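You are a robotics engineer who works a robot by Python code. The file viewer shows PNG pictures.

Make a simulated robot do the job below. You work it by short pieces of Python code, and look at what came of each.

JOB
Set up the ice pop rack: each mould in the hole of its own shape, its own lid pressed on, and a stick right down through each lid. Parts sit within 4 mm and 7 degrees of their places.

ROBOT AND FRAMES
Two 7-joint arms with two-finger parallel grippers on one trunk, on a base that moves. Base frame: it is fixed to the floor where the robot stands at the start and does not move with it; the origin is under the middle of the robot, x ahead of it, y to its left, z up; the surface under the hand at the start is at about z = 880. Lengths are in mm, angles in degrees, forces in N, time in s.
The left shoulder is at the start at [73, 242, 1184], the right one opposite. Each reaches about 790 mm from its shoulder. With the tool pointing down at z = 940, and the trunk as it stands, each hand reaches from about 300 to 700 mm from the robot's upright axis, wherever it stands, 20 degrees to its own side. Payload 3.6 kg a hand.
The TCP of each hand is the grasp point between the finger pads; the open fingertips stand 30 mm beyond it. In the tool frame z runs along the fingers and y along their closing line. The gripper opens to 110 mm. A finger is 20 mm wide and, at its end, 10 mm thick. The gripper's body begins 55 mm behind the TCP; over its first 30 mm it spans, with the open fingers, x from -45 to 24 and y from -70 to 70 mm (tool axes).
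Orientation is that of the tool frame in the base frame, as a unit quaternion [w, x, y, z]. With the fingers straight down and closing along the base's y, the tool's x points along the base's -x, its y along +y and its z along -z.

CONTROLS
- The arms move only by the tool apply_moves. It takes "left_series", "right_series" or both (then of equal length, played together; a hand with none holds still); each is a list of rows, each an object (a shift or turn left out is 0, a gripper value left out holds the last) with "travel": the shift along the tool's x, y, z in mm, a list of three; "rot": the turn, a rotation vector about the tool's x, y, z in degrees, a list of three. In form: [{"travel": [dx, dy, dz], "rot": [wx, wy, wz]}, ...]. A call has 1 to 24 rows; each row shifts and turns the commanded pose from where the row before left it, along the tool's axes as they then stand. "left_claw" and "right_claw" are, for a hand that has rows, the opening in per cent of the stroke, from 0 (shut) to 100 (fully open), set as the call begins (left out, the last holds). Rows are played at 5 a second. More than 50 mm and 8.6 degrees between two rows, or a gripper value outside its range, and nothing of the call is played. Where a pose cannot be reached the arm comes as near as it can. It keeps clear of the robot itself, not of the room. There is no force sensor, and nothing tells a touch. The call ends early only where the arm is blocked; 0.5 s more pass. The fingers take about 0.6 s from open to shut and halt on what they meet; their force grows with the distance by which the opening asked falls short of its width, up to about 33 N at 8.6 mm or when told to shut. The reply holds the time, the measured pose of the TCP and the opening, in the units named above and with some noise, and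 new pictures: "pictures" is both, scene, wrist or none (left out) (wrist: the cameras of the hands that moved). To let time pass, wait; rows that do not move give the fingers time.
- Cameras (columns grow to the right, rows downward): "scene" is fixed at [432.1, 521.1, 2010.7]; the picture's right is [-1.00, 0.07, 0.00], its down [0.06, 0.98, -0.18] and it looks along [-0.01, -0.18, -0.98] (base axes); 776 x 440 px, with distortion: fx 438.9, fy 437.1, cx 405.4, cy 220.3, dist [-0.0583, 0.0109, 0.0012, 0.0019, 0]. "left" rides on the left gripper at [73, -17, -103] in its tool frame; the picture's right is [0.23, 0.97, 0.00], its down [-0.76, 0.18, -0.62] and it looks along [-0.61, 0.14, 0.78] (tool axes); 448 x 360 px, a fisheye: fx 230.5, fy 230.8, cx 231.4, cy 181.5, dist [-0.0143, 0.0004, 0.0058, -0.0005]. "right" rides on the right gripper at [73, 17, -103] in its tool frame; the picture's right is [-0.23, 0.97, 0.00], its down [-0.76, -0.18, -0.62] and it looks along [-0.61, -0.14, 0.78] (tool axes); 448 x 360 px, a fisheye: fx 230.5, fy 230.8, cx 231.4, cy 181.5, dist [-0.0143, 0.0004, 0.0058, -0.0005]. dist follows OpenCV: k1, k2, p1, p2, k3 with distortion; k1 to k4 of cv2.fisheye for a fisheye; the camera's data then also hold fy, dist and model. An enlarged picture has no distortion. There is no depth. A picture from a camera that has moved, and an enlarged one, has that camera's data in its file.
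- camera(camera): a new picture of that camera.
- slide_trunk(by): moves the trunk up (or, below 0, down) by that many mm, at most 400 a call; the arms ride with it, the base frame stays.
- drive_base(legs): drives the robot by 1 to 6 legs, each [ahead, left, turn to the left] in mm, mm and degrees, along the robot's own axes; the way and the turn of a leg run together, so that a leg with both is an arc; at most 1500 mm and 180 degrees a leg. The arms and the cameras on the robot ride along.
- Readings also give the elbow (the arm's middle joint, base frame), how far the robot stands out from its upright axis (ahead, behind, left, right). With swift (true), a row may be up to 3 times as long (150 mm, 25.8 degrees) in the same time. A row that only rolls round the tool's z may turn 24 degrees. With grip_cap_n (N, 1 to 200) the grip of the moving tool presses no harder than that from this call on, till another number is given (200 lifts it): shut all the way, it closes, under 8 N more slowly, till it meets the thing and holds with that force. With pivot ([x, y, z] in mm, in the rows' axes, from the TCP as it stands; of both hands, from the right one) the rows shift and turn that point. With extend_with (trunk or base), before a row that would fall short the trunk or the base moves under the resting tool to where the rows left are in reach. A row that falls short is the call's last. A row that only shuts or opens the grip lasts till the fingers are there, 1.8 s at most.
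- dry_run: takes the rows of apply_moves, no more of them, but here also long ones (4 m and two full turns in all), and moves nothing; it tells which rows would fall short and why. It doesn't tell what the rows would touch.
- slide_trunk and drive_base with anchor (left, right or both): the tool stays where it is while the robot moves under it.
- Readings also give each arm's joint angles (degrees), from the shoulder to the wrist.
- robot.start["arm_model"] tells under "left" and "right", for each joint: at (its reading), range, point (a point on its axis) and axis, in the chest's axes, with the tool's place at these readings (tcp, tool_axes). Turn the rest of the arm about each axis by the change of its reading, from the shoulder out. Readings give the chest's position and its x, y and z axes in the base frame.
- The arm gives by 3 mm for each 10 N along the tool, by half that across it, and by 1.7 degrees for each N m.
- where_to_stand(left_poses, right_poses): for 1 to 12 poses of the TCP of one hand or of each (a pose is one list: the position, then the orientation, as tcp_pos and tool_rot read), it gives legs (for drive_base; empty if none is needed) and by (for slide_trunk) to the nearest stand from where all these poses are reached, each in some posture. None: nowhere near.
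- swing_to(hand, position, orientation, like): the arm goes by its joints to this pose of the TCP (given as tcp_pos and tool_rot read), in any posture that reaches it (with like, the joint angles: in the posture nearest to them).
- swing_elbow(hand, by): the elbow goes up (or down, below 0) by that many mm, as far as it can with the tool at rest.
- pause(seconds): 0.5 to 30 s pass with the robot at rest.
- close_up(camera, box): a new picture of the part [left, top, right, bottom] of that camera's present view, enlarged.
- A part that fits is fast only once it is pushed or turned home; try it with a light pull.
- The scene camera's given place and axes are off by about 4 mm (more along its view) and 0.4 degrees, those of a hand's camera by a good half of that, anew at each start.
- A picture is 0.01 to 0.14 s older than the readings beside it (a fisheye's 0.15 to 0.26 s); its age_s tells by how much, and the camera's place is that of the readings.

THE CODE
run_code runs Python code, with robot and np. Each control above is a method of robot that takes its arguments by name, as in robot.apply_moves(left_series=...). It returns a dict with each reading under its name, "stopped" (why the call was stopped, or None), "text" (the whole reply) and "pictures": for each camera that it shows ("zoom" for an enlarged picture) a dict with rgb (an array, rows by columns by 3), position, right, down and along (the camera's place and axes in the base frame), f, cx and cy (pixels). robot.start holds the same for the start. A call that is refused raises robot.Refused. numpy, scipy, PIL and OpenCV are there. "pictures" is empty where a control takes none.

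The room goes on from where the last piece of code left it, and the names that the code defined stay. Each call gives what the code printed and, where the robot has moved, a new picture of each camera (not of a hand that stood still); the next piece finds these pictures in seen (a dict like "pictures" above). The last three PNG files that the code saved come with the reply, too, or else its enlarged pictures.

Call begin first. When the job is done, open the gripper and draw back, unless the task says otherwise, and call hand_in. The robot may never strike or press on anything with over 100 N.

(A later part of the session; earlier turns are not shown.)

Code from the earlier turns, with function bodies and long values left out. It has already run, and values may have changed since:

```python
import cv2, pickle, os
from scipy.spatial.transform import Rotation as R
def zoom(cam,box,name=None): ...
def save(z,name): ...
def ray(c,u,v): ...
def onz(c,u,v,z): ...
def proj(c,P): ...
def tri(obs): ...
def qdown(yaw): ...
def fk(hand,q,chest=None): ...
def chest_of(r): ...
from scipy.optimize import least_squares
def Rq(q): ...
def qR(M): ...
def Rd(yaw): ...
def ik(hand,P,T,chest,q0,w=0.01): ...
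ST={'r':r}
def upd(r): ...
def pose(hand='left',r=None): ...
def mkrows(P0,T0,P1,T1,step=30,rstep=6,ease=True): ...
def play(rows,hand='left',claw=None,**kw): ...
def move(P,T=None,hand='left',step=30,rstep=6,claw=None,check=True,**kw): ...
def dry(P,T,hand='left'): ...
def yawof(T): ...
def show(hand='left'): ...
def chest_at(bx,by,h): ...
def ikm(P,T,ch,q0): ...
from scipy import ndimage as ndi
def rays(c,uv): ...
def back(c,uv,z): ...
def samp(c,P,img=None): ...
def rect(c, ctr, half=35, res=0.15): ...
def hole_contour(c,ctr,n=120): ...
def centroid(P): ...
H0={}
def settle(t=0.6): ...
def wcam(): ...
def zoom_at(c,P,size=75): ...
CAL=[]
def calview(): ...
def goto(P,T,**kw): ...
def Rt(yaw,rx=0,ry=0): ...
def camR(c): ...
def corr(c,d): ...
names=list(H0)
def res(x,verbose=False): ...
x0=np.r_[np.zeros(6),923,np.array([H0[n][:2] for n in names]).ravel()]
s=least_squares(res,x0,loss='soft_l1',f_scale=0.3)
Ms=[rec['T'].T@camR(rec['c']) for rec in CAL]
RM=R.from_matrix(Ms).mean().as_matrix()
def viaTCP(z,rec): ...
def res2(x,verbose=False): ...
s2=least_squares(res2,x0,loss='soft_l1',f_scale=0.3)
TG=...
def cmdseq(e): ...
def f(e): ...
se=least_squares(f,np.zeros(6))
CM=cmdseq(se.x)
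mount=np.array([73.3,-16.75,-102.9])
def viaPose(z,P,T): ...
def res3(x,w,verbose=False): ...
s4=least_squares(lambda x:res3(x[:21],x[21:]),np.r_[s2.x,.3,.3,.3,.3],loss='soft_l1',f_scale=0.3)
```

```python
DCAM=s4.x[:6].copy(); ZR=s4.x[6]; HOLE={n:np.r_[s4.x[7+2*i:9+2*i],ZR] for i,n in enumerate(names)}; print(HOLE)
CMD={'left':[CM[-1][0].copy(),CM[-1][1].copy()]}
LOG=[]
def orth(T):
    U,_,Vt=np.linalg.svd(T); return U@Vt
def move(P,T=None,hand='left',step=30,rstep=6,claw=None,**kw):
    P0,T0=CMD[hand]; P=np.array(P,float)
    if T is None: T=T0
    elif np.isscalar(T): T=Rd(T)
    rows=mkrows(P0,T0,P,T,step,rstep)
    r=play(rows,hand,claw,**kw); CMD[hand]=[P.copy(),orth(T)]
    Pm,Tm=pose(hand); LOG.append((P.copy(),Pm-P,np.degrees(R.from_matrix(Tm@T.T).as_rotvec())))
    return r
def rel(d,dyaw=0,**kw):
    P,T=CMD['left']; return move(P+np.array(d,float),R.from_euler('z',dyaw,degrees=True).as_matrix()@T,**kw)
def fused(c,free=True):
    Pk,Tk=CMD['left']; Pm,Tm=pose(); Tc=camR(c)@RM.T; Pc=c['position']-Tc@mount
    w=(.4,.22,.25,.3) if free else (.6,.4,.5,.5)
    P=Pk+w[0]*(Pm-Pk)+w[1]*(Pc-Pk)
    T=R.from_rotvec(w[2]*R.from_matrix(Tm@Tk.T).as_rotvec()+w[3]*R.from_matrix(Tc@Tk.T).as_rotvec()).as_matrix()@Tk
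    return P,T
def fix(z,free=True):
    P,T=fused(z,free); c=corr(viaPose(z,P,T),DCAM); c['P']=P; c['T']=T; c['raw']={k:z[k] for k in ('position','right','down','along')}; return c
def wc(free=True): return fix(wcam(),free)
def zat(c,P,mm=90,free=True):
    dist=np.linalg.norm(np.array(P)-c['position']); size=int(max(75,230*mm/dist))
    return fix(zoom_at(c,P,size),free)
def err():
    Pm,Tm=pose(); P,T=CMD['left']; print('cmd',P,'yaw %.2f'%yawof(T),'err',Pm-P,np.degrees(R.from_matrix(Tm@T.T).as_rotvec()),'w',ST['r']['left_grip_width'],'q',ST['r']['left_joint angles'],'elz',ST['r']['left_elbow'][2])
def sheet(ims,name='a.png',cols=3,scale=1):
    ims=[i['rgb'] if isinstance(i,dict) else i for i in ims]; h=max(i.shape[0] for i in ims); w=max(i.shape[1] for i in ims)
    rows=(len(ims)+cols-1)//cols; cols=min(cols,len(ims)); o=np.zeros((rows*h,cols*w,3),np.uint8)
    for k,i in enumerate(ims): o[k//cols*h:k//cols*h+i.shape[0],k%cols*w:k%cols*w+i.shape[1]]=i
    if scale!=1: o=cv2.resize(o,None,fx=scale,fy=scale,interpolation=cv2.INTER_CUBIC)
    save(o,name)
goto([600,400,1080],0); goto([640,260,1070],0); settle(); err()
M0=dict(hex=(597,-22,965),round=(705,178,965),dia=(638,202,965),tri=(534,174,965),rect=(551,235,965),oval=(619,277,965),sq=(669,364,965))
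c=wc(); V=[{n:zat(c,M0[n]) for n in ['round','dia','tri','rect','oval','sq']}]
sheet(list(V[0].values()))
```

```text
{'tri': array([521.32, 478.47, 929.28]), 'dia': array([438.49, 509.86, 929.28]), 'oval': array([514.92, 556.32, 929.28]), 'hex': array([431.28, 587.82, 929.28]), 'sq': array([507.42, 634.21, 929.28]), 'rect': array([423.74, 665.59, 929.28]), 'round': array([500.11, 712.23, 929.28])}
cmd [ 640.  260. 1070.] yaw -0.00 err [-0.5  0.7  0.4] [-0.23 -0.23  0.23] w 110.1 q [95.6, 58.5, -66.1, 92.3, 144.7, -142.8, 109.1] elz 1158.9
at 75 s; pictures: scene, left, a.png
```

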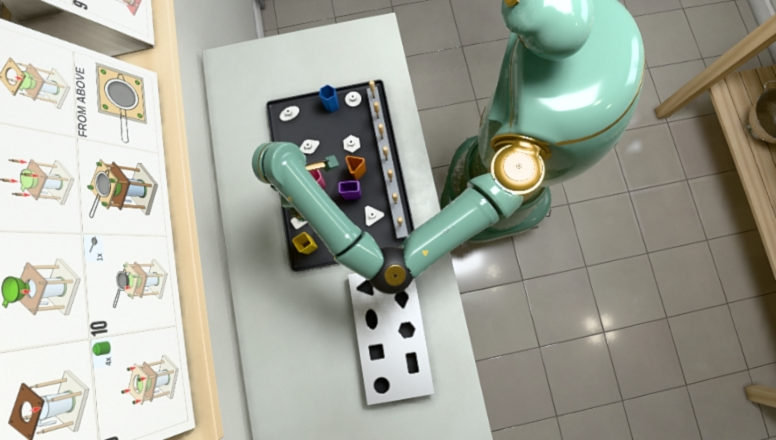

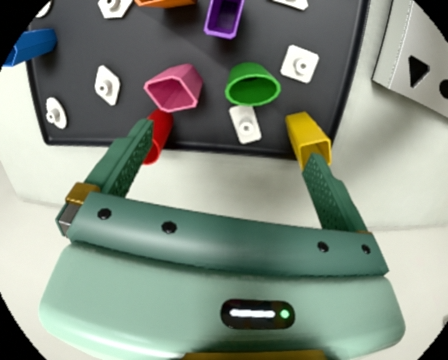

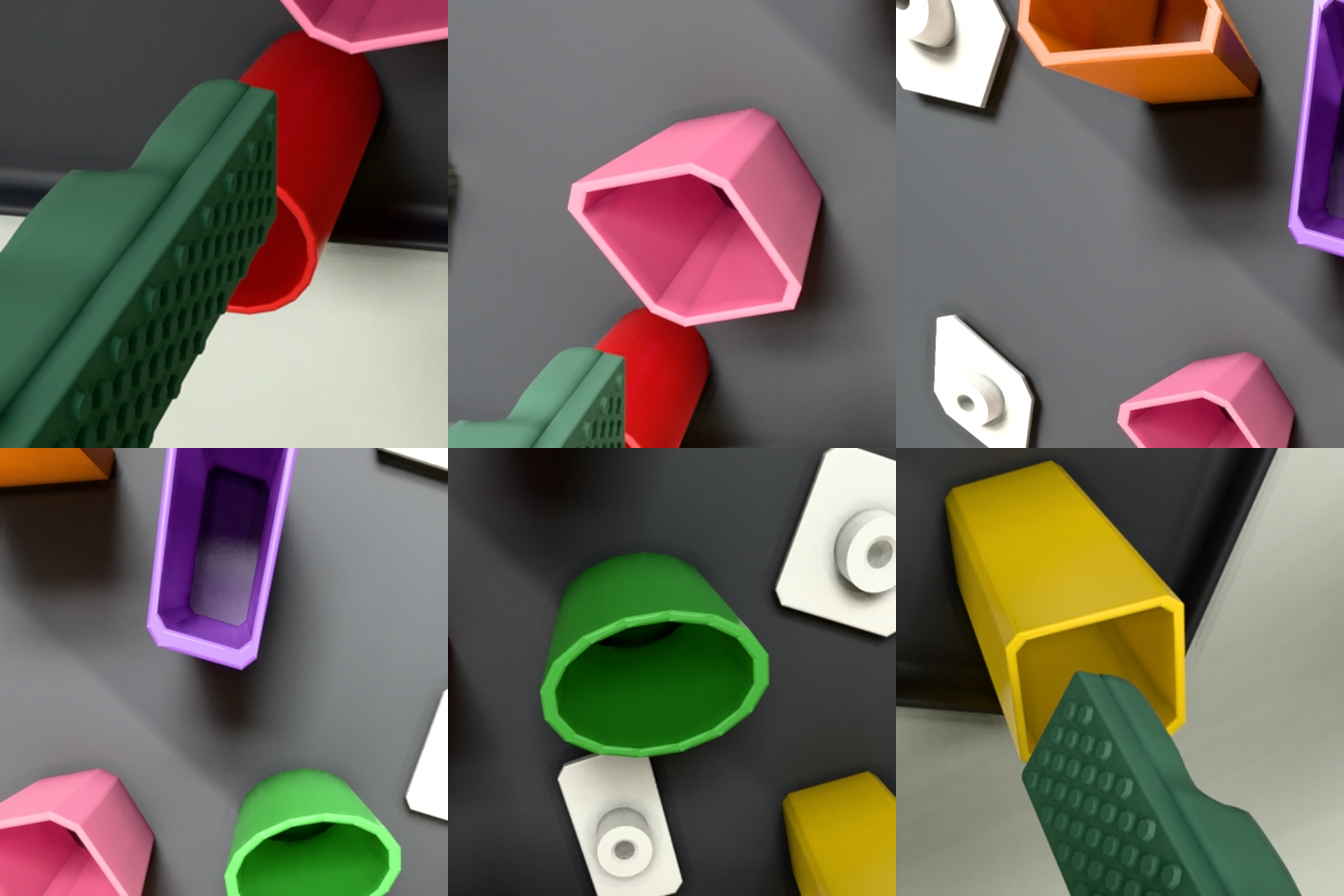

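```python
L0=dict(round=(538,-39,893),oval=(715,-9,893),dia=(663,92,893),hex=(548,92,893),rect=(685,290,893),sq=(587,333,893),tri=(501,294,893))
def visible(c,P,m=0):
    u,v=proj(c,P)[0]
    return 35<u<413 and 25<v<200 and np.hypot(u-231,v-181)<225
VW=[]
def survey():
    settle(); c=wc(); rec={'full':c}
    for n,P in M0.items():
        if visible(c,P): rec['M'+n]=zat(c,np.array(P)-[0,0,10],100)
    for n,P in L0.items():
        if visible(c,P): rec['L'+n]=zat(c,P,80)
    VW.append(rec); err(); print(list(rec))
survey()
for P,y in [([640,340,1060],0),([560,290,1070],0),([540,180,1070],0),([670,170,1060],0),([640,50,1060],-10),([570,-10,1060],-10)]:
    if goto(P,y): survey()
sheet([v['full'] for v in VW],cols=4)
```

```text
cmd [ 640.  260. 1070.] yaw -0.00 err [-0.5  0.8  0.4] [-0.23 -0.23  0.23] w 110.1 q [95.6, 58.5, -66.1, 92.3, 144.7, -142.8, 109.1] elz 1158.9
['full', 'Mround', 'Mdia', 'Moval', 'Msq', 'Loval', 'Ldia', 'Lrect', 'Lsq']
cmd [ 640.  340. 1060.] yaw -0.00 err [ 0.   0.1 -1.2] [-0.23 -0.23  0.23] w 110.1 q [91.1, 68.4, -62.3, 92.0, 142.3, -141.2, 97.2] elz 1155.3
['full', 'Mround', 'Mdia', 'Moval', 'Msq', 'Ldia', 'Lrect', 'Lsq']
cmd [ 560.  290. 1070.] yaw -0.00 err [ 1.5  1.5 -0.4] [-0.23 -0.23  0.23] w 110.1 q [95.6, 72.4, -67.7, 112.9, 148.3, -137.2, 113.1] elz 1168.2
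['full', 'Mround', 'Mdia', 'Mtri', 'Mrect', 'Moval', 'Loval', 'Ldia', 'Lhex', 'Lrect', 'Lsq', 'Ltri']
cmd [ 540.  180. 1070.] yaw -0.00 err [0.3 0.3 0.2] [-0.23 -0.23  0.23] w 110.1 q [98.5, 55.7, -71.6, 114.1, 147.2, -134.8, 129.6] elz 1174.3
['full', 'Mhex', 'Mdia', 'Mtri', 'Mrect', 'Moval', 'Lround', 'Loval', 'Ldia', 'Lhex', 'Lrect', 'Lsq', 'Ltri']
cmd [ 670.  170. 1060.] yaw -0.00 err [ 0.  -0.3 -0.8] [-0.23 -0.23  0.23] w 110.1 q [94.9, 42.1, -67.0, 79.3, 136.5, -139.8, 109.1] elz 1156.8
['full', 'Mround', 'Mdia', 'Moval', 'Msq', 'Loval', 'Ldia', 'Lrect', 'Lsq']
cmd [ 640.   50. 1060.] yaw -10.00 err [-0.9  1.1 -1.1] [-0.21  0.25 -0.1 ] w 110.1 q [95.5, 25.8, -67.5, 74.6, 135.0, -140.0, 110.3] elz 1159.3
['full', 'Mhex', 'Mround', 'Mdia', 'Mtri', 'Loval', 'Ldia', 'Lrect']
cmd [ 570.  -10. 1060.] yaw -10.00 err [-0.8  0.5 -1.2] [-0.1   0.12 -0.1 ] w 110.1 q [97.5, 20.4, -72.6, 83.5, 137.1, -135.4, 122.7] elz 1168.5
['full', 'Mhex', 'Mdia', 'Mtri', 'Lround', 'Loval', 'Ldia', 'Lhex', 'Lrect']
at 90 s; pictures: scene, left, a.png
```

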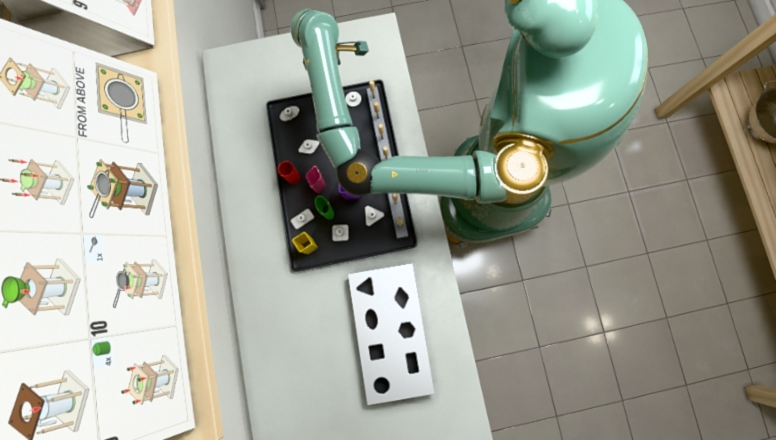

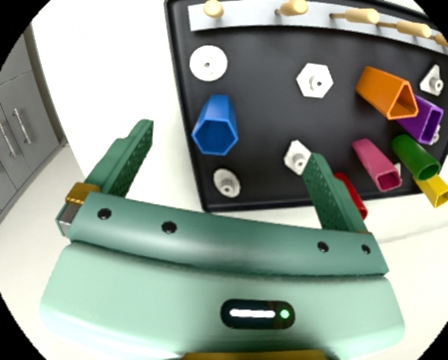

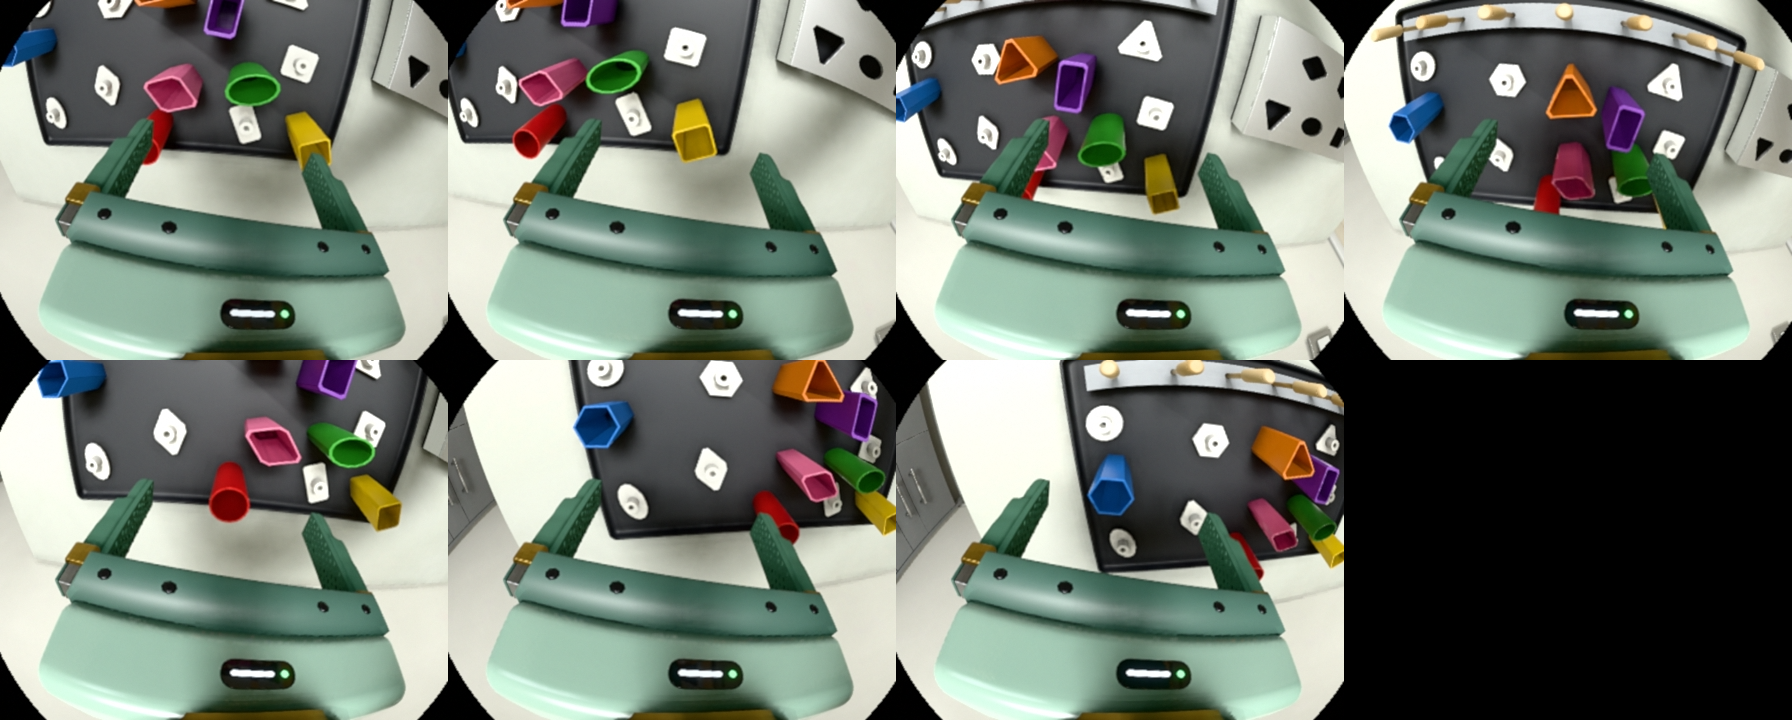

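```python
def poly_from_lines(L):
    L=sorted([(np.radians(a)%(2*np.pi),d) for a,d in L]); V=[]
    for (a,d),(b,e) in zip(L,L[1:]+L[:1]):
        V.append(np.linalg.solve([[np.cos(a),np.sin(a)],[np.cos(b),np.sin(b)]],[d,e]))
    return np.array(V)
def lines_of(V):
    L=[]
    for p,q in zip(V,np.roll(V,-1,0)):
        t=(q-p)/np.linalg.norm(q-p); n=np.array([t[1],-t[0]]); L.append((np.degrees(np.arctan2(n[1],n[0])),n@p))
    return L
def shape_lines(n,p):
    if n=='sq': return [(a,p[0]) for a in (0,90,180,270)]+[(a+45,p[1]) for a in (0,90,180,270)]
    if n=='rect': return [(0,p[0]),(180,p[0]),(90,p[1]),(270,p[1])]+[(a+45,p[2]) for a in (0,90,180,270)]
    if n=='hex': return [(30+60*k,p[0]) for k in range(6)]
    if n=='tri': return [(a,p[0]) for a in (180,60,-60)]+[(a,p[1]) for a in (0,120,240)]
    if n=='dia': return [(0,p[0]),(180,p[0]),(90,p[1]),(270,p[1])]+[(a,p[2]) for a in (p[3],-p[3],180-p[3],180+p[3])]
    if n=='oval':
        t=np.arange(16)*2*np.pi/16+np.pi/16*OV; return lines_of(np.c_[p[0]*np.cos(t),p[1]*np.sin(t)])
    if n=='round': return [(a*10,p[0]) for a in range(36)]
OV=0
SP0=dict(sq=[18,23.5],rect=[13,26,25.5],hex=[19.3],tri=[16,28],dia=[18.5,26.5,17.3,33],oval=[15,26.5],round=[19.6])
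def sdist(L,XY):
    L=np.array(L); a=np.radians(L[:,0]); return (XY@np.array([np.cos(a),np.sin(a)])-L[:,1]).max(1)
def rot2(a): a=np.radians(a); return np.array([[np.cos(a),-np.sin(a)],[np.sin(a),np.cos(a)]])
def calcam(i,z):
    rec=CAL[i]; Pk,Tk=CM[i]; Tc=camR(rec['c'])@RM.T; Pc=rec['c']['position']-Tc@mount; w=s4.x[21:]
    P=Pk+w[0]*(rec['P']-Pk)+w[1]*(Pc-Pk)
    T=R.from_rotvec(w[2]*R.from_matrix(rec['T']@Tk.T).as_rotvec()+w[3]*R.from_matrix(Tc@Tk.T).as_rotvec()).as_matrix()@Tk
    return corr(viaPose(z,P,T),DCAM)
HP={};HY={}
for n in names:
    pts=[]
    for i,rec in enumerate(CAL):
        if n in rec['obs']:
            z,uv=rec['obs'][n]; W=back(calcam(i,z),uv,ZR); pts.append(W[:,:2]-centroid(W)[0])
    pts=np.vstack(pts)
    for OV in ([0,1] if n=='oval' else [0]):
        f=lambda x:np.r_[sdist(shape_lines(n,x[1:]),pts@rot2(x[0])),1e-3*(x[0]-5.3)]
        ss=least_squares(f,np.r_[5.3,SP0[n]],loss='soft_l1',f_scale=0.2); print(n,OV,ss.x,np.std(ss.fun))
        if OV==0: HP[n]=ss.x[1:];HY[n]=ss.x[0]
OV=0
print(np.degrees(np.arctan2(*(HOLE['round']-HOLE['tri'])[[0,1]])),np.degrees(np.arctan2(*(HOLE['rect']-HOLE['dia'])[[0,1]])))
sheet([rect(VW[i]['M'+n],M0[n],40,0.18) for i,n in [(5,'hex'),(4,'round'),(0,'dia'),(3,'tri'),(2,'rect'),(0,'oval'),(1,'sq')]],cols=4)
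```

```text
tri 0 [ 5.45 16.03 25.44] 0.6108162077425476
dia 0 [ 5.15 18.19 26.52 17.37 34.08] 0.16592923402150522
oval 0 [ 4.97 15.82 25.69] 0.27513958317977677
oval 1 [ 5.03 15.83 25.69] 0.18950993615835104
hex 0 [ 5.47 19.28] 0.2533011570775947
sq 0 [ 5.4  18.21 23.45] 0.24490560465347863
rect 0 [ 5.16 13.39 24.98 24.93] 0.1857772556377383
round 0 [ 6.02 19.52] 0.36198853788765595
-5.185887507158365 -5.413341080306454
at 90 s; pictures: a.png
```

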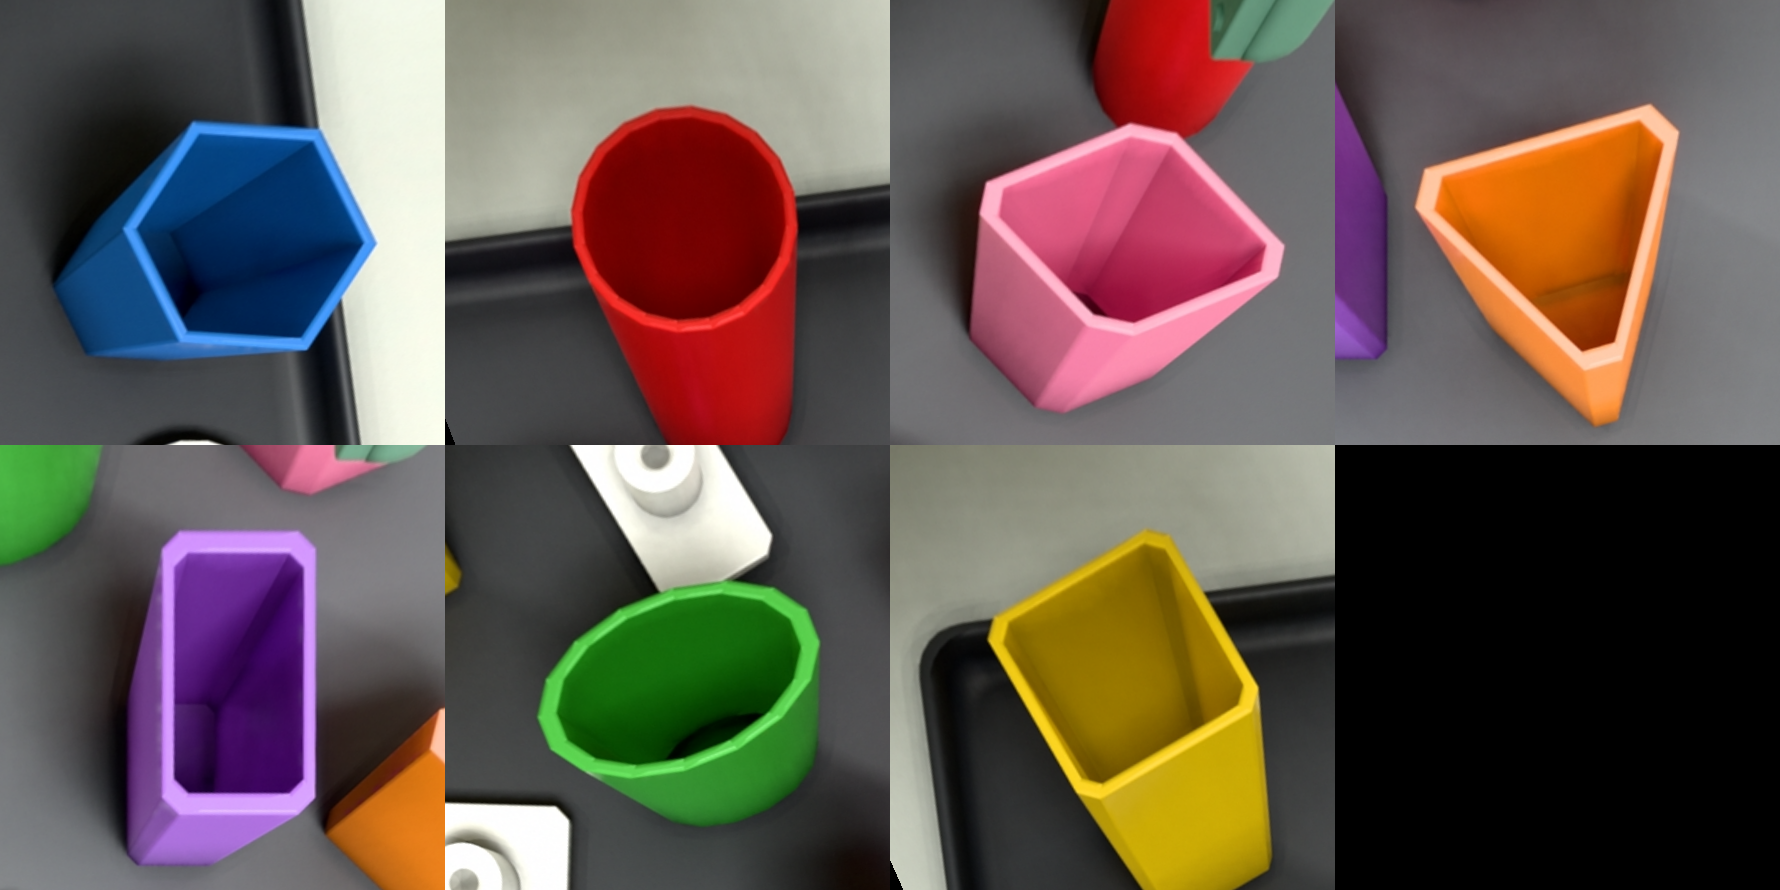

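```python
from scipy.spatial import ConvexHull
OV=1
HP['oval']=np.array([15.83,25.69]); RY=5.3
HUE=dict(hex=210,round=358,dia=338,tri=27,rect=275,oval=120,sq=50)
def mmask(img,n):
    hsv=cv2.cvtColor(img.astype(np.float32)/255,cv2.COLOR_RGB2HSV)
    dh=np.abs((hsv[...,0]-HUE[n]+180)%360-180); tol=dict(round=9,dia=13,tri=11,sq=10,oval=17,hex=14,rect=20)[n]
    return ((dh<tol)&(hsv[...,1]>0.22)&(hsv[...,2]>0.1)).astype(np.float32)
def outline(n,off=0,p=None):
    return poly_from_lines([(a,d+off) for a,d in shape_lines(n,HP[n] if p is None else p)])
def place(V,x,y,yaw,z,tilt=None,z0=None):
    W=np.c_[V@rot2(yaw).T,np.full(len(V),z)]
    if tilt is not None:
        W[:,2]-=z0; W=W@R.from_rotvec(np.radians([tilt[0],tilt[1],0])).as_matrix().T; W[:,2]+=z0
    return W+[x,y,0]
def hull2(c,W):
    uv=proj(c,W); h=ConvexHull(uv); return uv[h.vertices],h.equations
def boundary_samples(V,sp=5,margin=3):
    P=[];N=[]
    for p,q in zip(V,np.roll(V,-1,0)):
        l=np.linalg.norm(q-p)
        if l<1e-6: continue
        t=(q-p)/l; k=max(1,int((l-2*margin)/sp))
        for s_ in (np.linspace(margin,l-margin,k) if k>1 else [l/2]): P.append(p+t*s_); N.append([t[1],-t[0]])
    P=np.array(P);N=np.array(N)
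    if np.mean(np.sum((P-V.mean(0))*N,1))<0: N=-N
    return P,N
def prof(img,P,N,L,ds=0.25):
    s_=np.arange(-L,L+ds/2,ds); X=P[:,None,:]+s_[None,:,None]*N[:,None,:]
    if img.ndim==2: return s_,ndi.map_coordinates(img,[X[...,1],X[...,0]],order=1,cval=np.nan)
    return s_,np.stack([ndi.map_coordinates(img[...,k],[X[...,1],X[...,0]],order=1,cval=np.nan) for k in range(3)],-1)
def sil_edges(c,mask,V,L):
    img=cv2.GaussianBlur(c['rgb'].astype(np.float32),(0,0),0.8)
    P,N=boundary_samples(V); s_,m=prof(cv2.GaussianBlur(mask,(0,0),1),P,N,L+6); _,C=prof(img,P,N,L+6); out=[]
    for i in range(len(P)):
        if np.isnan(m[i]).any(): continue
        k=np.where((m[i,:-1]>=.5)&(m[i,1:]<.5))[0]; k=k[np.abs(s_[k])<=L]
        if len(k)==0: continue
        k=k[np.argmin(np.abs(s_[k]))]
        if m[i,k+12:k+22].max()>.3 or m[i,k-20:k-10].min()<.7: continue
        o=C[i,k+18]
        if o[1]-o[0]>12 and o[1]>=o[2]-3 and o[1]<170 and o[1]>1.25*o[0]: continue   # finger
        g=np.linalg.norm(np.gradient(C[i],axis=0),axis=1)[k-12:k+13]; j=np.argmax(g)
        w=np.maximum(g-0.5*g[j],0); out.append(P[i]+N[i]*(w@s_[k-12:k+13]/w.sum()))
    return np.array(out).reshape(-1,2)
def fit_sil(cams,masks,model,x0,free,Ls=(25,10,5,4),prior=None):
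    x=np.array(x0,float); free=list(free)
    for L in Ls:
        E=[sil_edges(c,m,hull2(c,model(x))[0],L) for c,m in zip(cams,masks)]
        def f(y):
            xx=x.copy(); xx[free]=y; W=model(xx); out=[]
            for c,e in zip(cams,E):
                if len(e)==0: continue
                eq=hull2(c,W)[1]; sc=np.dot(W.mean(0)-c['position'],c['along'])/c['f']
                out.append((e@eq[:,:2].T+eq[:,2]).max(1)*sc)
            if prior is not None: out.append((xx-np.array(x0))*prior)
            return np.concatenate(out)
        ss=least_squares(f,x[free],loss='cauchy',f_scale=0.25 if L<10 else 0.8,x_scale=1.0,diff_step=None); x[free]=ss.x
    return x,np.median(np.abs(ss.fun)),E
def mould_model(n):
    # x,y,yaw,ztop,offtop,zbot,offbot
    return lambda x:np.vstack([place(outline(n,x[4]),x[0],x[1],x[2],x[3]),place(outline(n,x[6]),x[0],x[1],x[2],x[5])])
def draw(c,Ws,E=None,col=(0,255,255)):
    im=c['rgb'].copy()
    for W in Ws:
        cv2.polylines(im,[np.round(proj(c,W)*16).astype(np.int32)],True,col,1,cv2.LINE_AA,4)
    if E is not None:
        for e in E: cv2.circle(im,(int(e[0]),int(e[1])),1,(255,255,0),-1)
    return im
Y0=dict(hex=26.5,round=0,dia=-11,tri=45,rect=90,oval=21,sq=29)
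MF={};ims=[]
for n in M0:
    cams=[v['M'+n] for v in VW if 'M'+n in v]; masks=[mmask(c['rgb'],n) for c in cams]
    x,e,E=fit_sil(cams,masks,mould_model(n),[M0[n][0]-2,M0[n][1]-2,Y0[n],958,-1.5,884,-1.5],range(7),Ls=(30,15,8,5,4),prior=np.array([0,0,.001,0,0,0,0]))
    MF[n]=x; print(n,x,'%.2f'%e,len(cams)); k=int(np.argmax([len(e) for e in E])); W=mould_model(n)(x)
    ims.append(draw(cams[k],[W[:len(W)//2],W[len(W)//2:]],E[k]))
sheet(ims,cols=4)
```

```text
hex [593.92 -25.23  26.66 968.79   0.37 882.55  -2.76] 0.14 3
round [703.57 174.55  -0.04 968.76   0.38 884.58  -2.31] 0.17 5
dia [635.37 199.34 -11.99 969.44   0.05 884.64  -2.52] 0.18 7
tri [532.57 173.01  76.05 968.54   0.2  884.13  -2.44] 0.13 4
rect [548.96 232.93  90.1  968.56   0.28 878.08  -3.11] 0.10 2
oval [615.52 274.27  21.96 969.84   0.   884.92  -3.02] 0.17 5
sq [667.08 361.27  30.31 969.76   0.38 885.48  -2.57] 0.12 3
at 90 s; pictures: a.png
```

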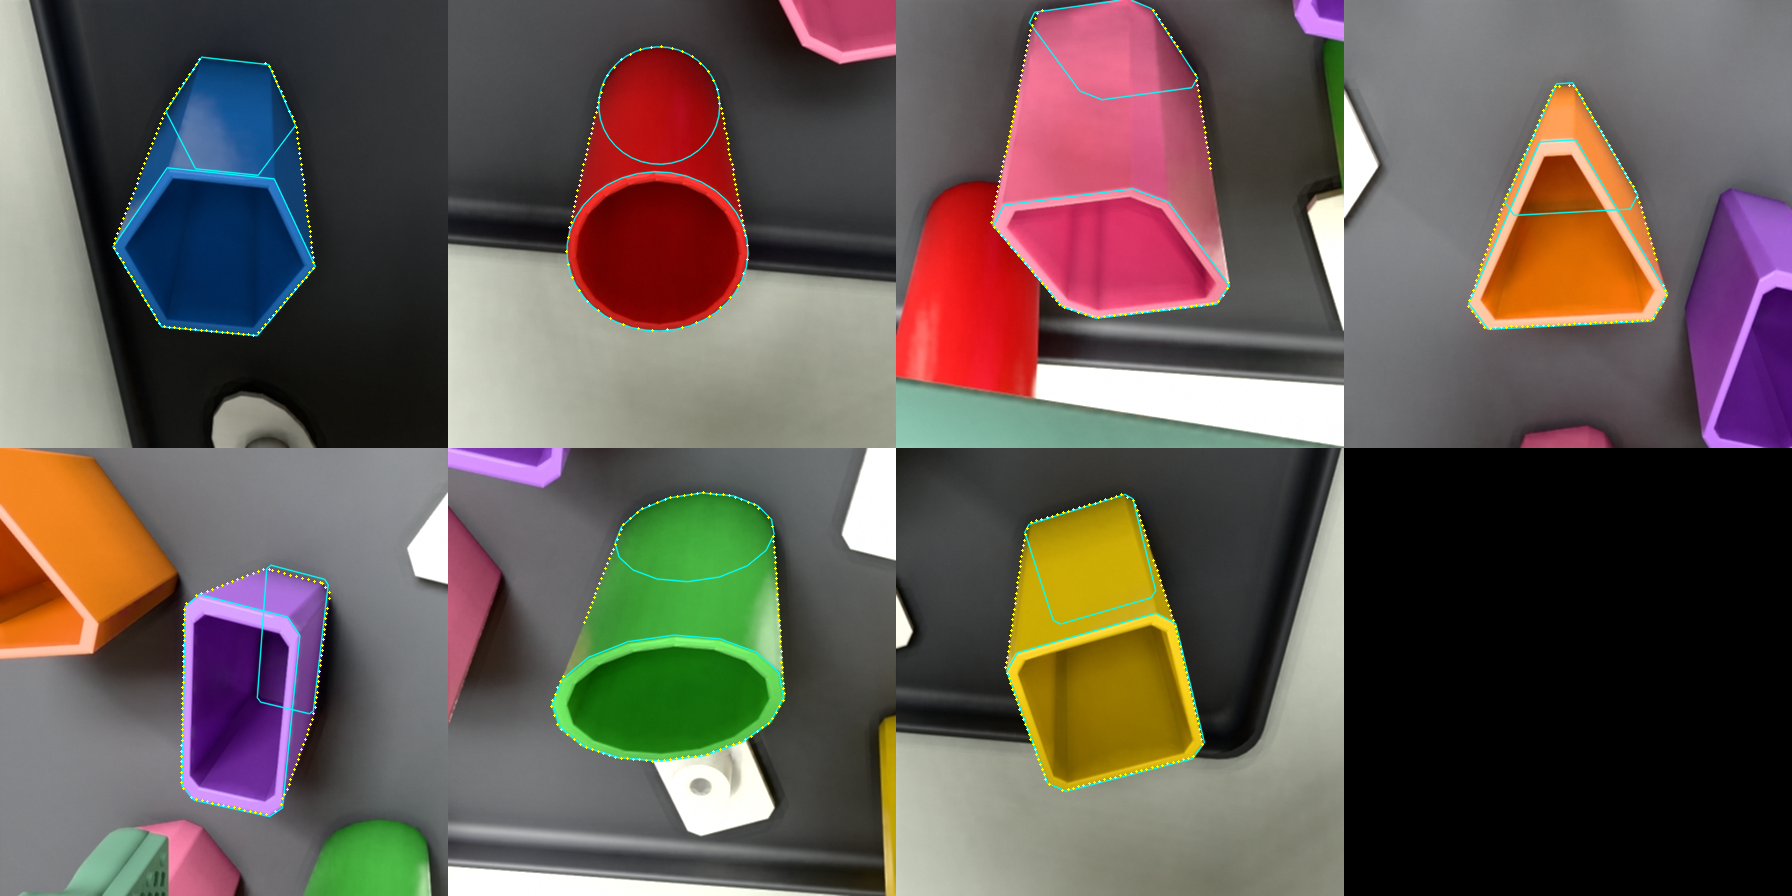

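```python
ZT,OT,ZB,OB=969.2,0.25,884.2,-2.6
def refit_mould(n,x0,cams=None):
    if cams is None:
        settle(); c=wc(); cams=[zat(c,[x0[0],x0[1],ZT-25],110)]
    x,e,E=fit_sil(cams,[mmask(c['rgb'],n) for c in cams],mould_model(n),[x0[0],x0[1],x0[2],ZT,OT,ZB,OB],[0,1] if n=='round' else [0,1,2],Ls=(15,8,5,4))
    W=mould_model(n)(x); print('refit',n,x[:3],'d',x[:3]-np.array(x0[:3]),'res %.2f'%e,len(E[0]))
    return x[:3],draw(cams[0],[W[:len(W)//2],W[len(W)//2:]],E[0])
def grip(w,n=4,**kw):
    return play([{'travel':[0,0,0],'rot':[0,0,0]}]*n,claw=np.clip(w/1.1,0,100),**kw)
def need(P,T,**kw):
    if not goto(P,T,**kw): raise RuntimeError('not in reach')
need([667.1,361.3,1070],30.3,claw=55)
need([667.1,361.3,1012],30.3,step=15); err()
x,im=refit_mould('sq',MF['sq']); save(im,'a.png')
```

```text
cmd [ 667.1  361.3 1012. ] yaw 30.30 err [-1.4 -0.9  0.6] [-0.11 -0.03 -0.17] w 60.3 q [84.6, 67.3, -64.0, 84.3, 128.4, -127.2, 110.2] elz 1145.4
refit sq [666.62 361.73  30.65] d [-0.46  0.46  0.34] res 0.13 116
at 96 s; pictures: scene, left, a.png
```

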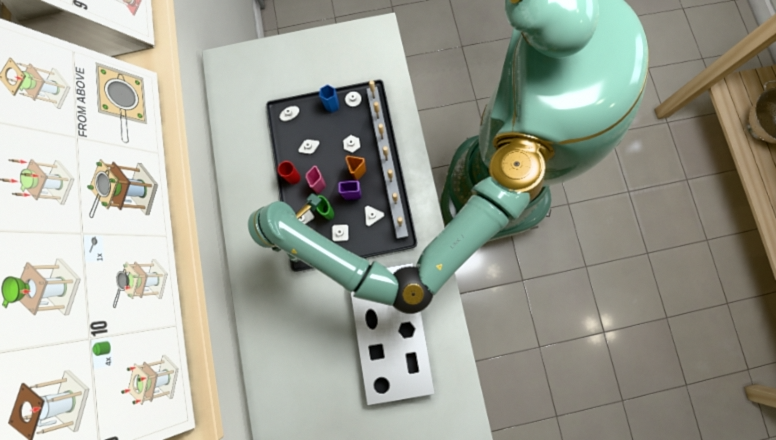

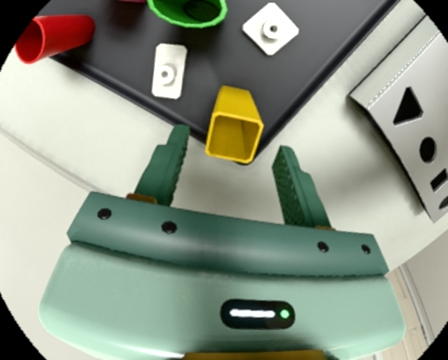

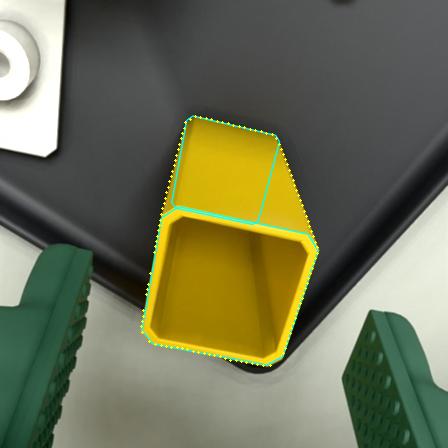

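```python
def toolpts(c,Q): return c['P']+np.atleast_2d(Q)@c['T'].T
def fingers_overlay(c,w):
    return [toolpts(c,[[10,s*w/2,30],[-10,s*w/2,30],[-10,s*w/2,-20],[10,s*w/2,-20]]) for s in (1,-1)]
c=wc(); ims=[]
for sg in (-1,1):
    z=zat(c,toolpts(c,[0,sg*30,18])[0],50); ims.append(draw(z,fingers_overlay(z,60.3)))
need([666.8,361.5,970],30.5,step=8); settle(); err()
c=wc(); z=zat(c,[667,361,950],100); ims.append(z)
sheet(ims,scale=1.3)
```

```text
cmd [666.8 361.5 970. ] yaw 30.50 err [ 0.1 -0.7 -0.9] [-0.03  0.11  0.1 ] w 60.3 q [78.4, 67.5, -63.4, 84.7, 121.9, -118.9, 105.6] elz 1133.4
at 98 s; pictures: scene, left, a.png
```

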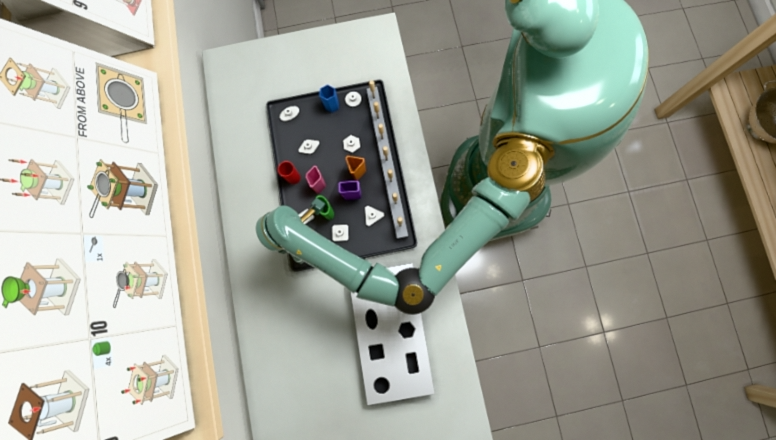

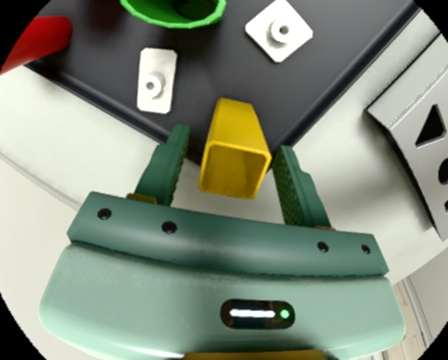

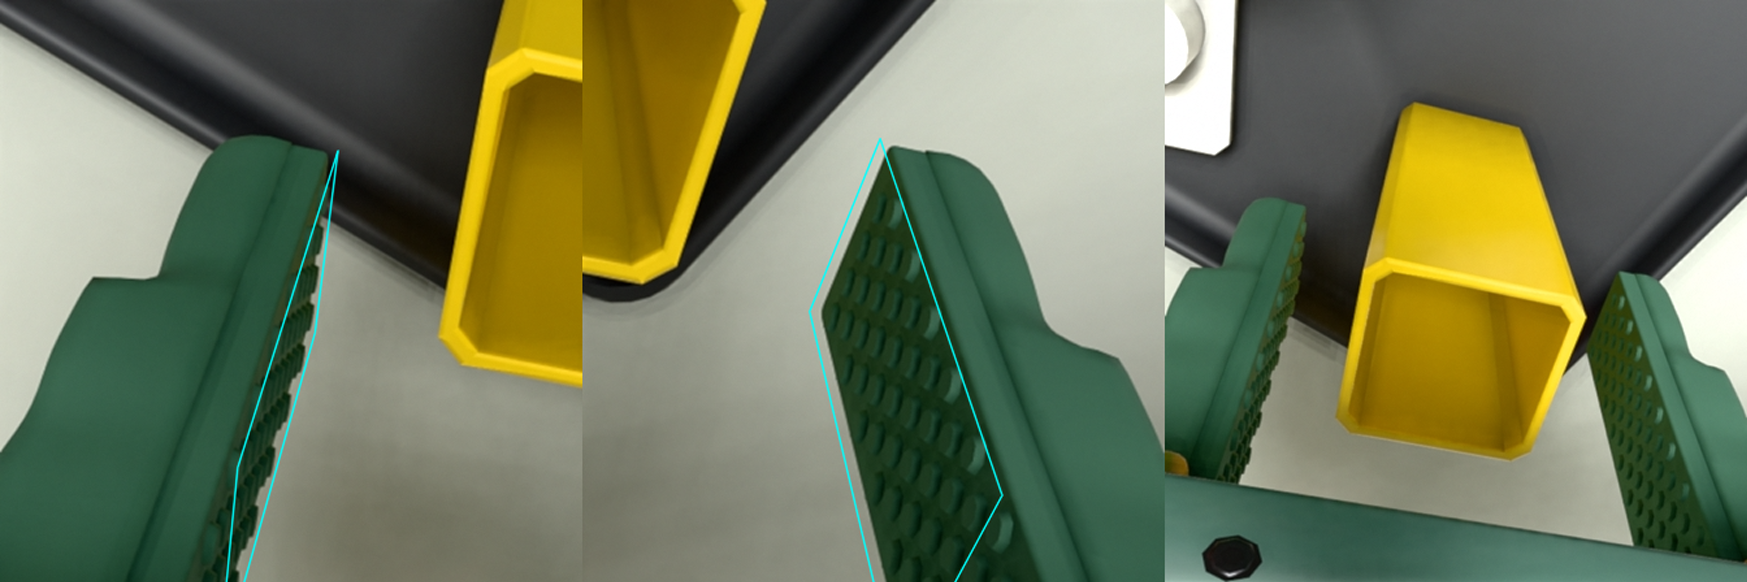

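```python
def inhand_mould(n,x0,c=None):
    # x0: x,y,yaw of shape in 'hand-down' frame (origin TCP, axes as base at yaw 0), dz of rim; returns x,y,yaw,dz,tx,ty
    settle(); c=wc(); Rh=c['T']@Rd(0).T
    def model(x):
        Wl=np.vstack([place(outline(n,OT),x[0],x[1],x[2],x[3],x[4:6],x[3]),place(outline(n,OB),x[0],x[1],x[2],x[3]-85,x[4:6],x[3])])
        return c['P']+Wl@Rh.T
    x0=np.r_[x0,0,0][:6]
    z=zat(c,model(x0).mean(0)+[0,0,12],105); m=mmask(z['rgb'],n)
    x,e,E=fit_sil([z],[m],model,x0,[0,1,3,4,5] if n=='round' else range(6),Ls=(15,8,5,4),prior=np.array([.1,.1,.1,.5,.1,.1]))
    W=model(x); bot=(W[len(W)//2:].mean(0)-c['P'])@Rh
    print('inhand',n,x,'bottom',bot,'res %.2f'%e,len(E[0]))
    return x,bot,draw(z,[W[:len(W)//2],W[len(W)//2:]],E[0])
grip(41); grip(0,5); err()
rel([0,0,12],step=4); rel([0,0,92],step=20); err()
xh,bot,im=inhand_mould('sq',[0,0,0,-0.8]); save(im,'a.png')
```

```text
cmd [666.8 361.5 970. ] yaw 30.50 err [ 0.2 -0.9 -0.1] [-0.03  0.11  0.1 ] w 35.9 q [78.5, 67.5, -63.4, 84.7, 121.9, -119.0, 105.7] elz 1131.4
cmd [ 666.8  361.5 1074. ] yaw 30.50 err [ 0.  -0.6 -0.3] [-0.03  0.11  0.1 ] w 35.9 q [96.0, 66.1, -67.9, 81.9, 139.7, -139.8, 119.1] elz 1173.9
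inhand sq [ 1.4  -0.13 -0.15 -1.05 -0.28  0.17] bottom [  1.15  -0.54 -86.05] res 0.05 83
at 104 s; pictures: scene, left, a.png
```

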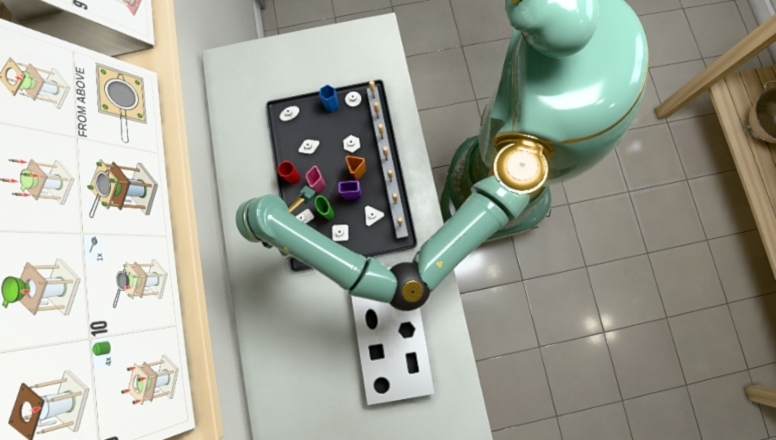

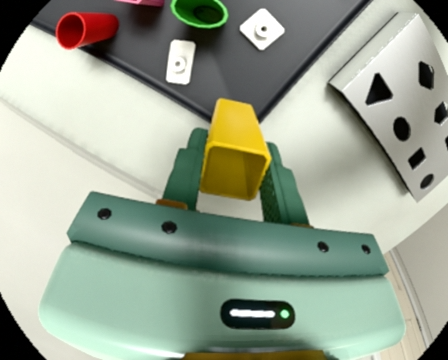

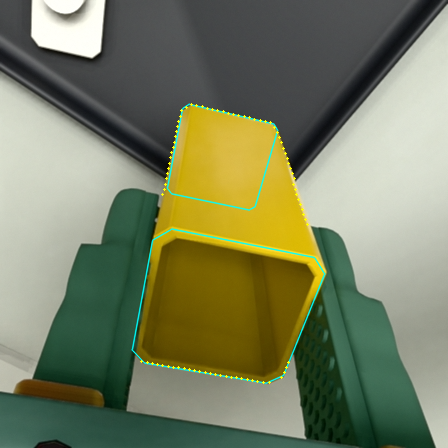

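```python
def hole_edges(c,n,x,L=2.5):
    V=place(outline(n),x[0],x[1],x[2],ZR); P,N=boundary_samples(V[:,:2],1.0,0.8)
    s_=np.arange(-L-2.5,L+2.5,0.05); X=P[:,None,:]+s_[None,:,None]*N[:,None,:]; X=np.concatenate([X,np.full(X.shape[:2]+(1,),ZR)],-1)
    C=samp(c,X); out=[]
    for i in range(len(P)):
        if np.isnan(C[i]).any(): continue
        p=C[i].mean(-1); sat=C[i].max(-1)-C[i].min(-1); bg=p[-15:].mean()
        if bg<70 or sat[-15:].mean()>0.22*bg: continue
        dev=np.abs(p-bg); j=np.where(dev>0.2*bg)[0]
        if len(j)==0: continue
        j=j[-1]
        if j<25 or j>len(p)-20: continue
        if sat[j-20:j].max()>45 or p[:j].min()>0.5*bg: continue
        pk=dev[j-8:j+1].max(); j=np.where(dev>pk/2)[0][-1]; out.append(X[i,j,:2])
    return np.array(out).reshape(-1,2)
def fit_hole(c,n):
    x0=np.r_[HOLE[n][:2],RY]; x=x0.copy(); L_=shape_lines(n,HP[n])
    for L in (3,1.5):
        E=hole_edges(c,n,x,L)
        if len(E)<8: return x0,E,9
        ss=least_squares(lambda y:np.r_[sdist(L_,(E-y[:2])@rot2(y[2])),(y-x0)*[.2,.2,.5]],x,loss='cauchy',f_scale=0.2); x=ss.x
    return x,E,np.median(np.abs(ss.fun))
def over_hole(n,yaw,bot,h):
    P=np.r_[HOLE[n][:2]-rot2(yaw)@bot[:2],ZR+h-bot[2]]; return P
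def check_hole(n,bot):
    settle(); c=wc(); z=zat(c,HOLE[n],70); x,E,e=fit_hole(z,n); Rh=z['T']@Rd(0).T; B=z['P']+Rh@bot
    print('hole',n,x,'d',x[:2]-HOLE[n][:2],'n',len(E),'res %.2f'%e,'bottom',B,'need',x[:2]-B[:2])
    return x[:2]-B[:2],draw(z,[place(outline(n),x[0],x[1],x[2],ZR)],proj(z,np.c_[E,np.full(len(E),ZR)]) if len(E) else None)
yaw=RY-xh[2]
need(over_hole('sq',yaw,bot,60),yaw); need(over_hole('sq',yaw,bot,6),yaw,step=12); err()
d,im=check_hole('sq',bot); xh,bot,im2=inhand_mould('sq',xh); sheet([im,im2],scale=1.5)
```

```text
cmd [ 506.22  634.64 1021.33] yaw 5.45 err [-1.72 -0.44 -1.43] [-0.11 -0.12  0.17] w 35.9 q [100.0, 109.6, -83.1, 88.2, 130.7, -120.4, 45.1] elz 1174.9
hole sq [507.63 634.07   5.36] d [ 0.22 -0.14] n 49 res 0.06 bottom [506.7  633.89 934.43] need [0.94 0.18]
inhand sq [ 1.1  -0.16 -0.27 -0.68 -0.6   0.1 ] bottom [  0.96  -1.05 -85.67] res 0.05 74
at 110 s; pictures: scene, left, a.png
```

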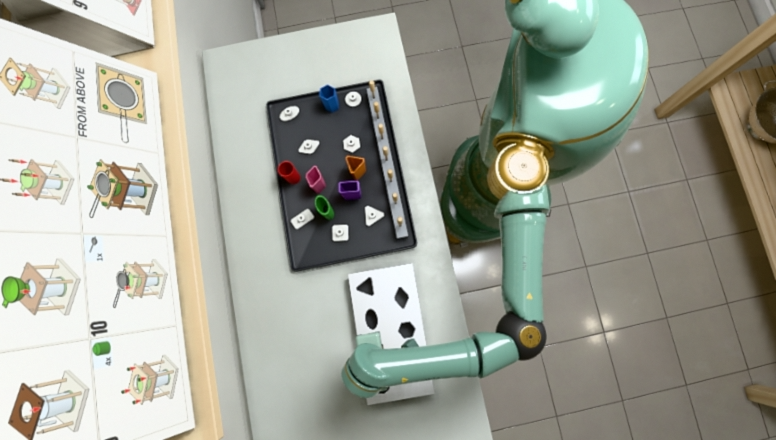

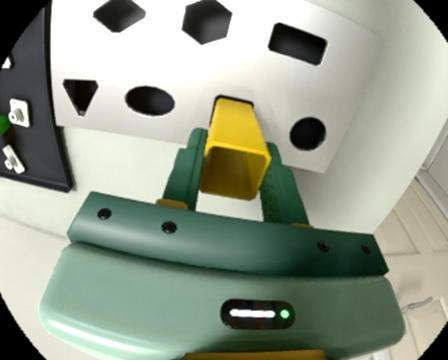

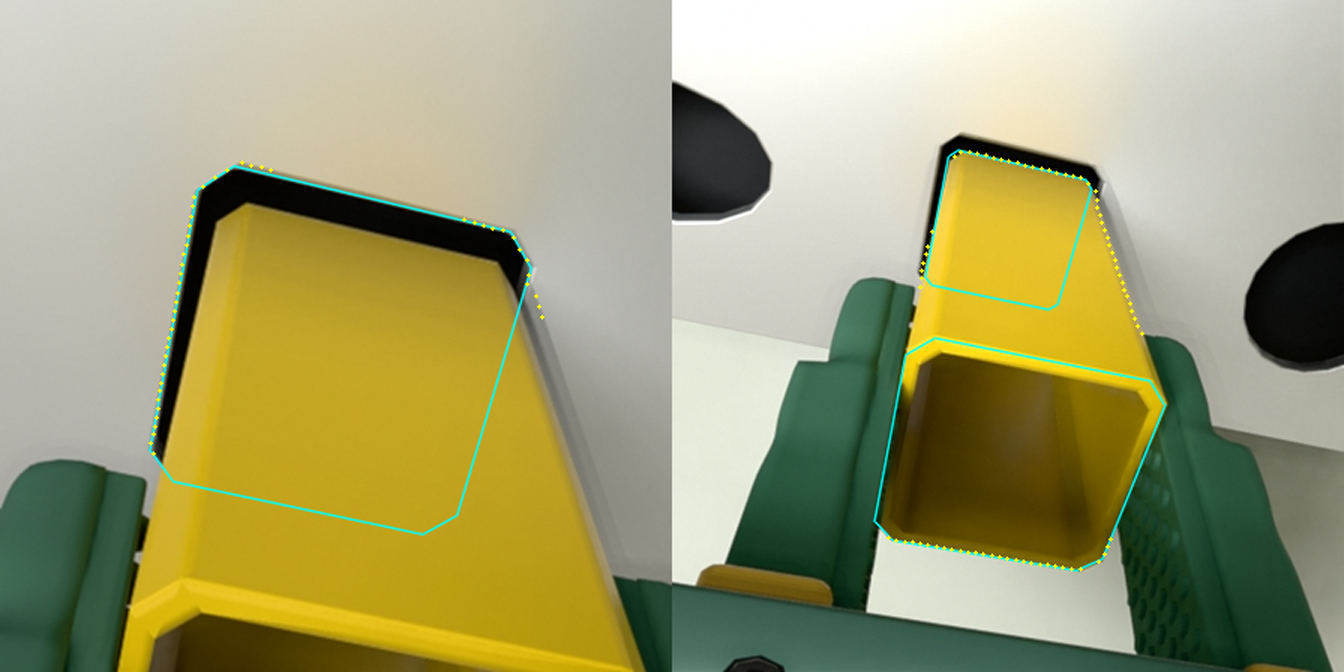

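```python
def zerr():
    Pm,_=pose(); c=wcam(); Tc=camR(c)@RM.T; Pc=c['position']-Tc@mount; return (Pm+Pc)/2-CMD['left'][0]
def down_to(zs,lim=2.2,step=3):
    for z in zs:
        P=CMD['left'][0].copy(); P[2]=z; move(P,step=step); e=zerr(); print('z',z,'defl',e)
        if e[2]>lim or np.hypot(e[0],e[1])>3.5: print('contact'); return False
    return True
rel([0.9,0.4,0])
down_to([1008,995,982,976,973,971])
xh,bot,im2=inhand_mould('sq',xh); c=wc(); sheet([zat(c,HOLE['sq']+[0,0,15],90),im2],scale=1.5)
```

```text
z 1008 defl [-1.49 -0.58 -0.61]
z 995 defl [0.24 0.95 0.35]
z 982 defl [-0.77  0.94 -1.16]
z 976 defl [-0.21 -0.79 -0.7 ]
z 973 defl [-0.7  -0.3   0.66]
z 971 defl [-0.55 -0.63  2.98]
contact
inhand sq [ 0.73 -0.55  0.9  -0.76  1.08 -1.4 ] bottom [  2.8    1.05 -85.72] res 0.06 59
at 119 s; pictures: scene, left, a.png
```

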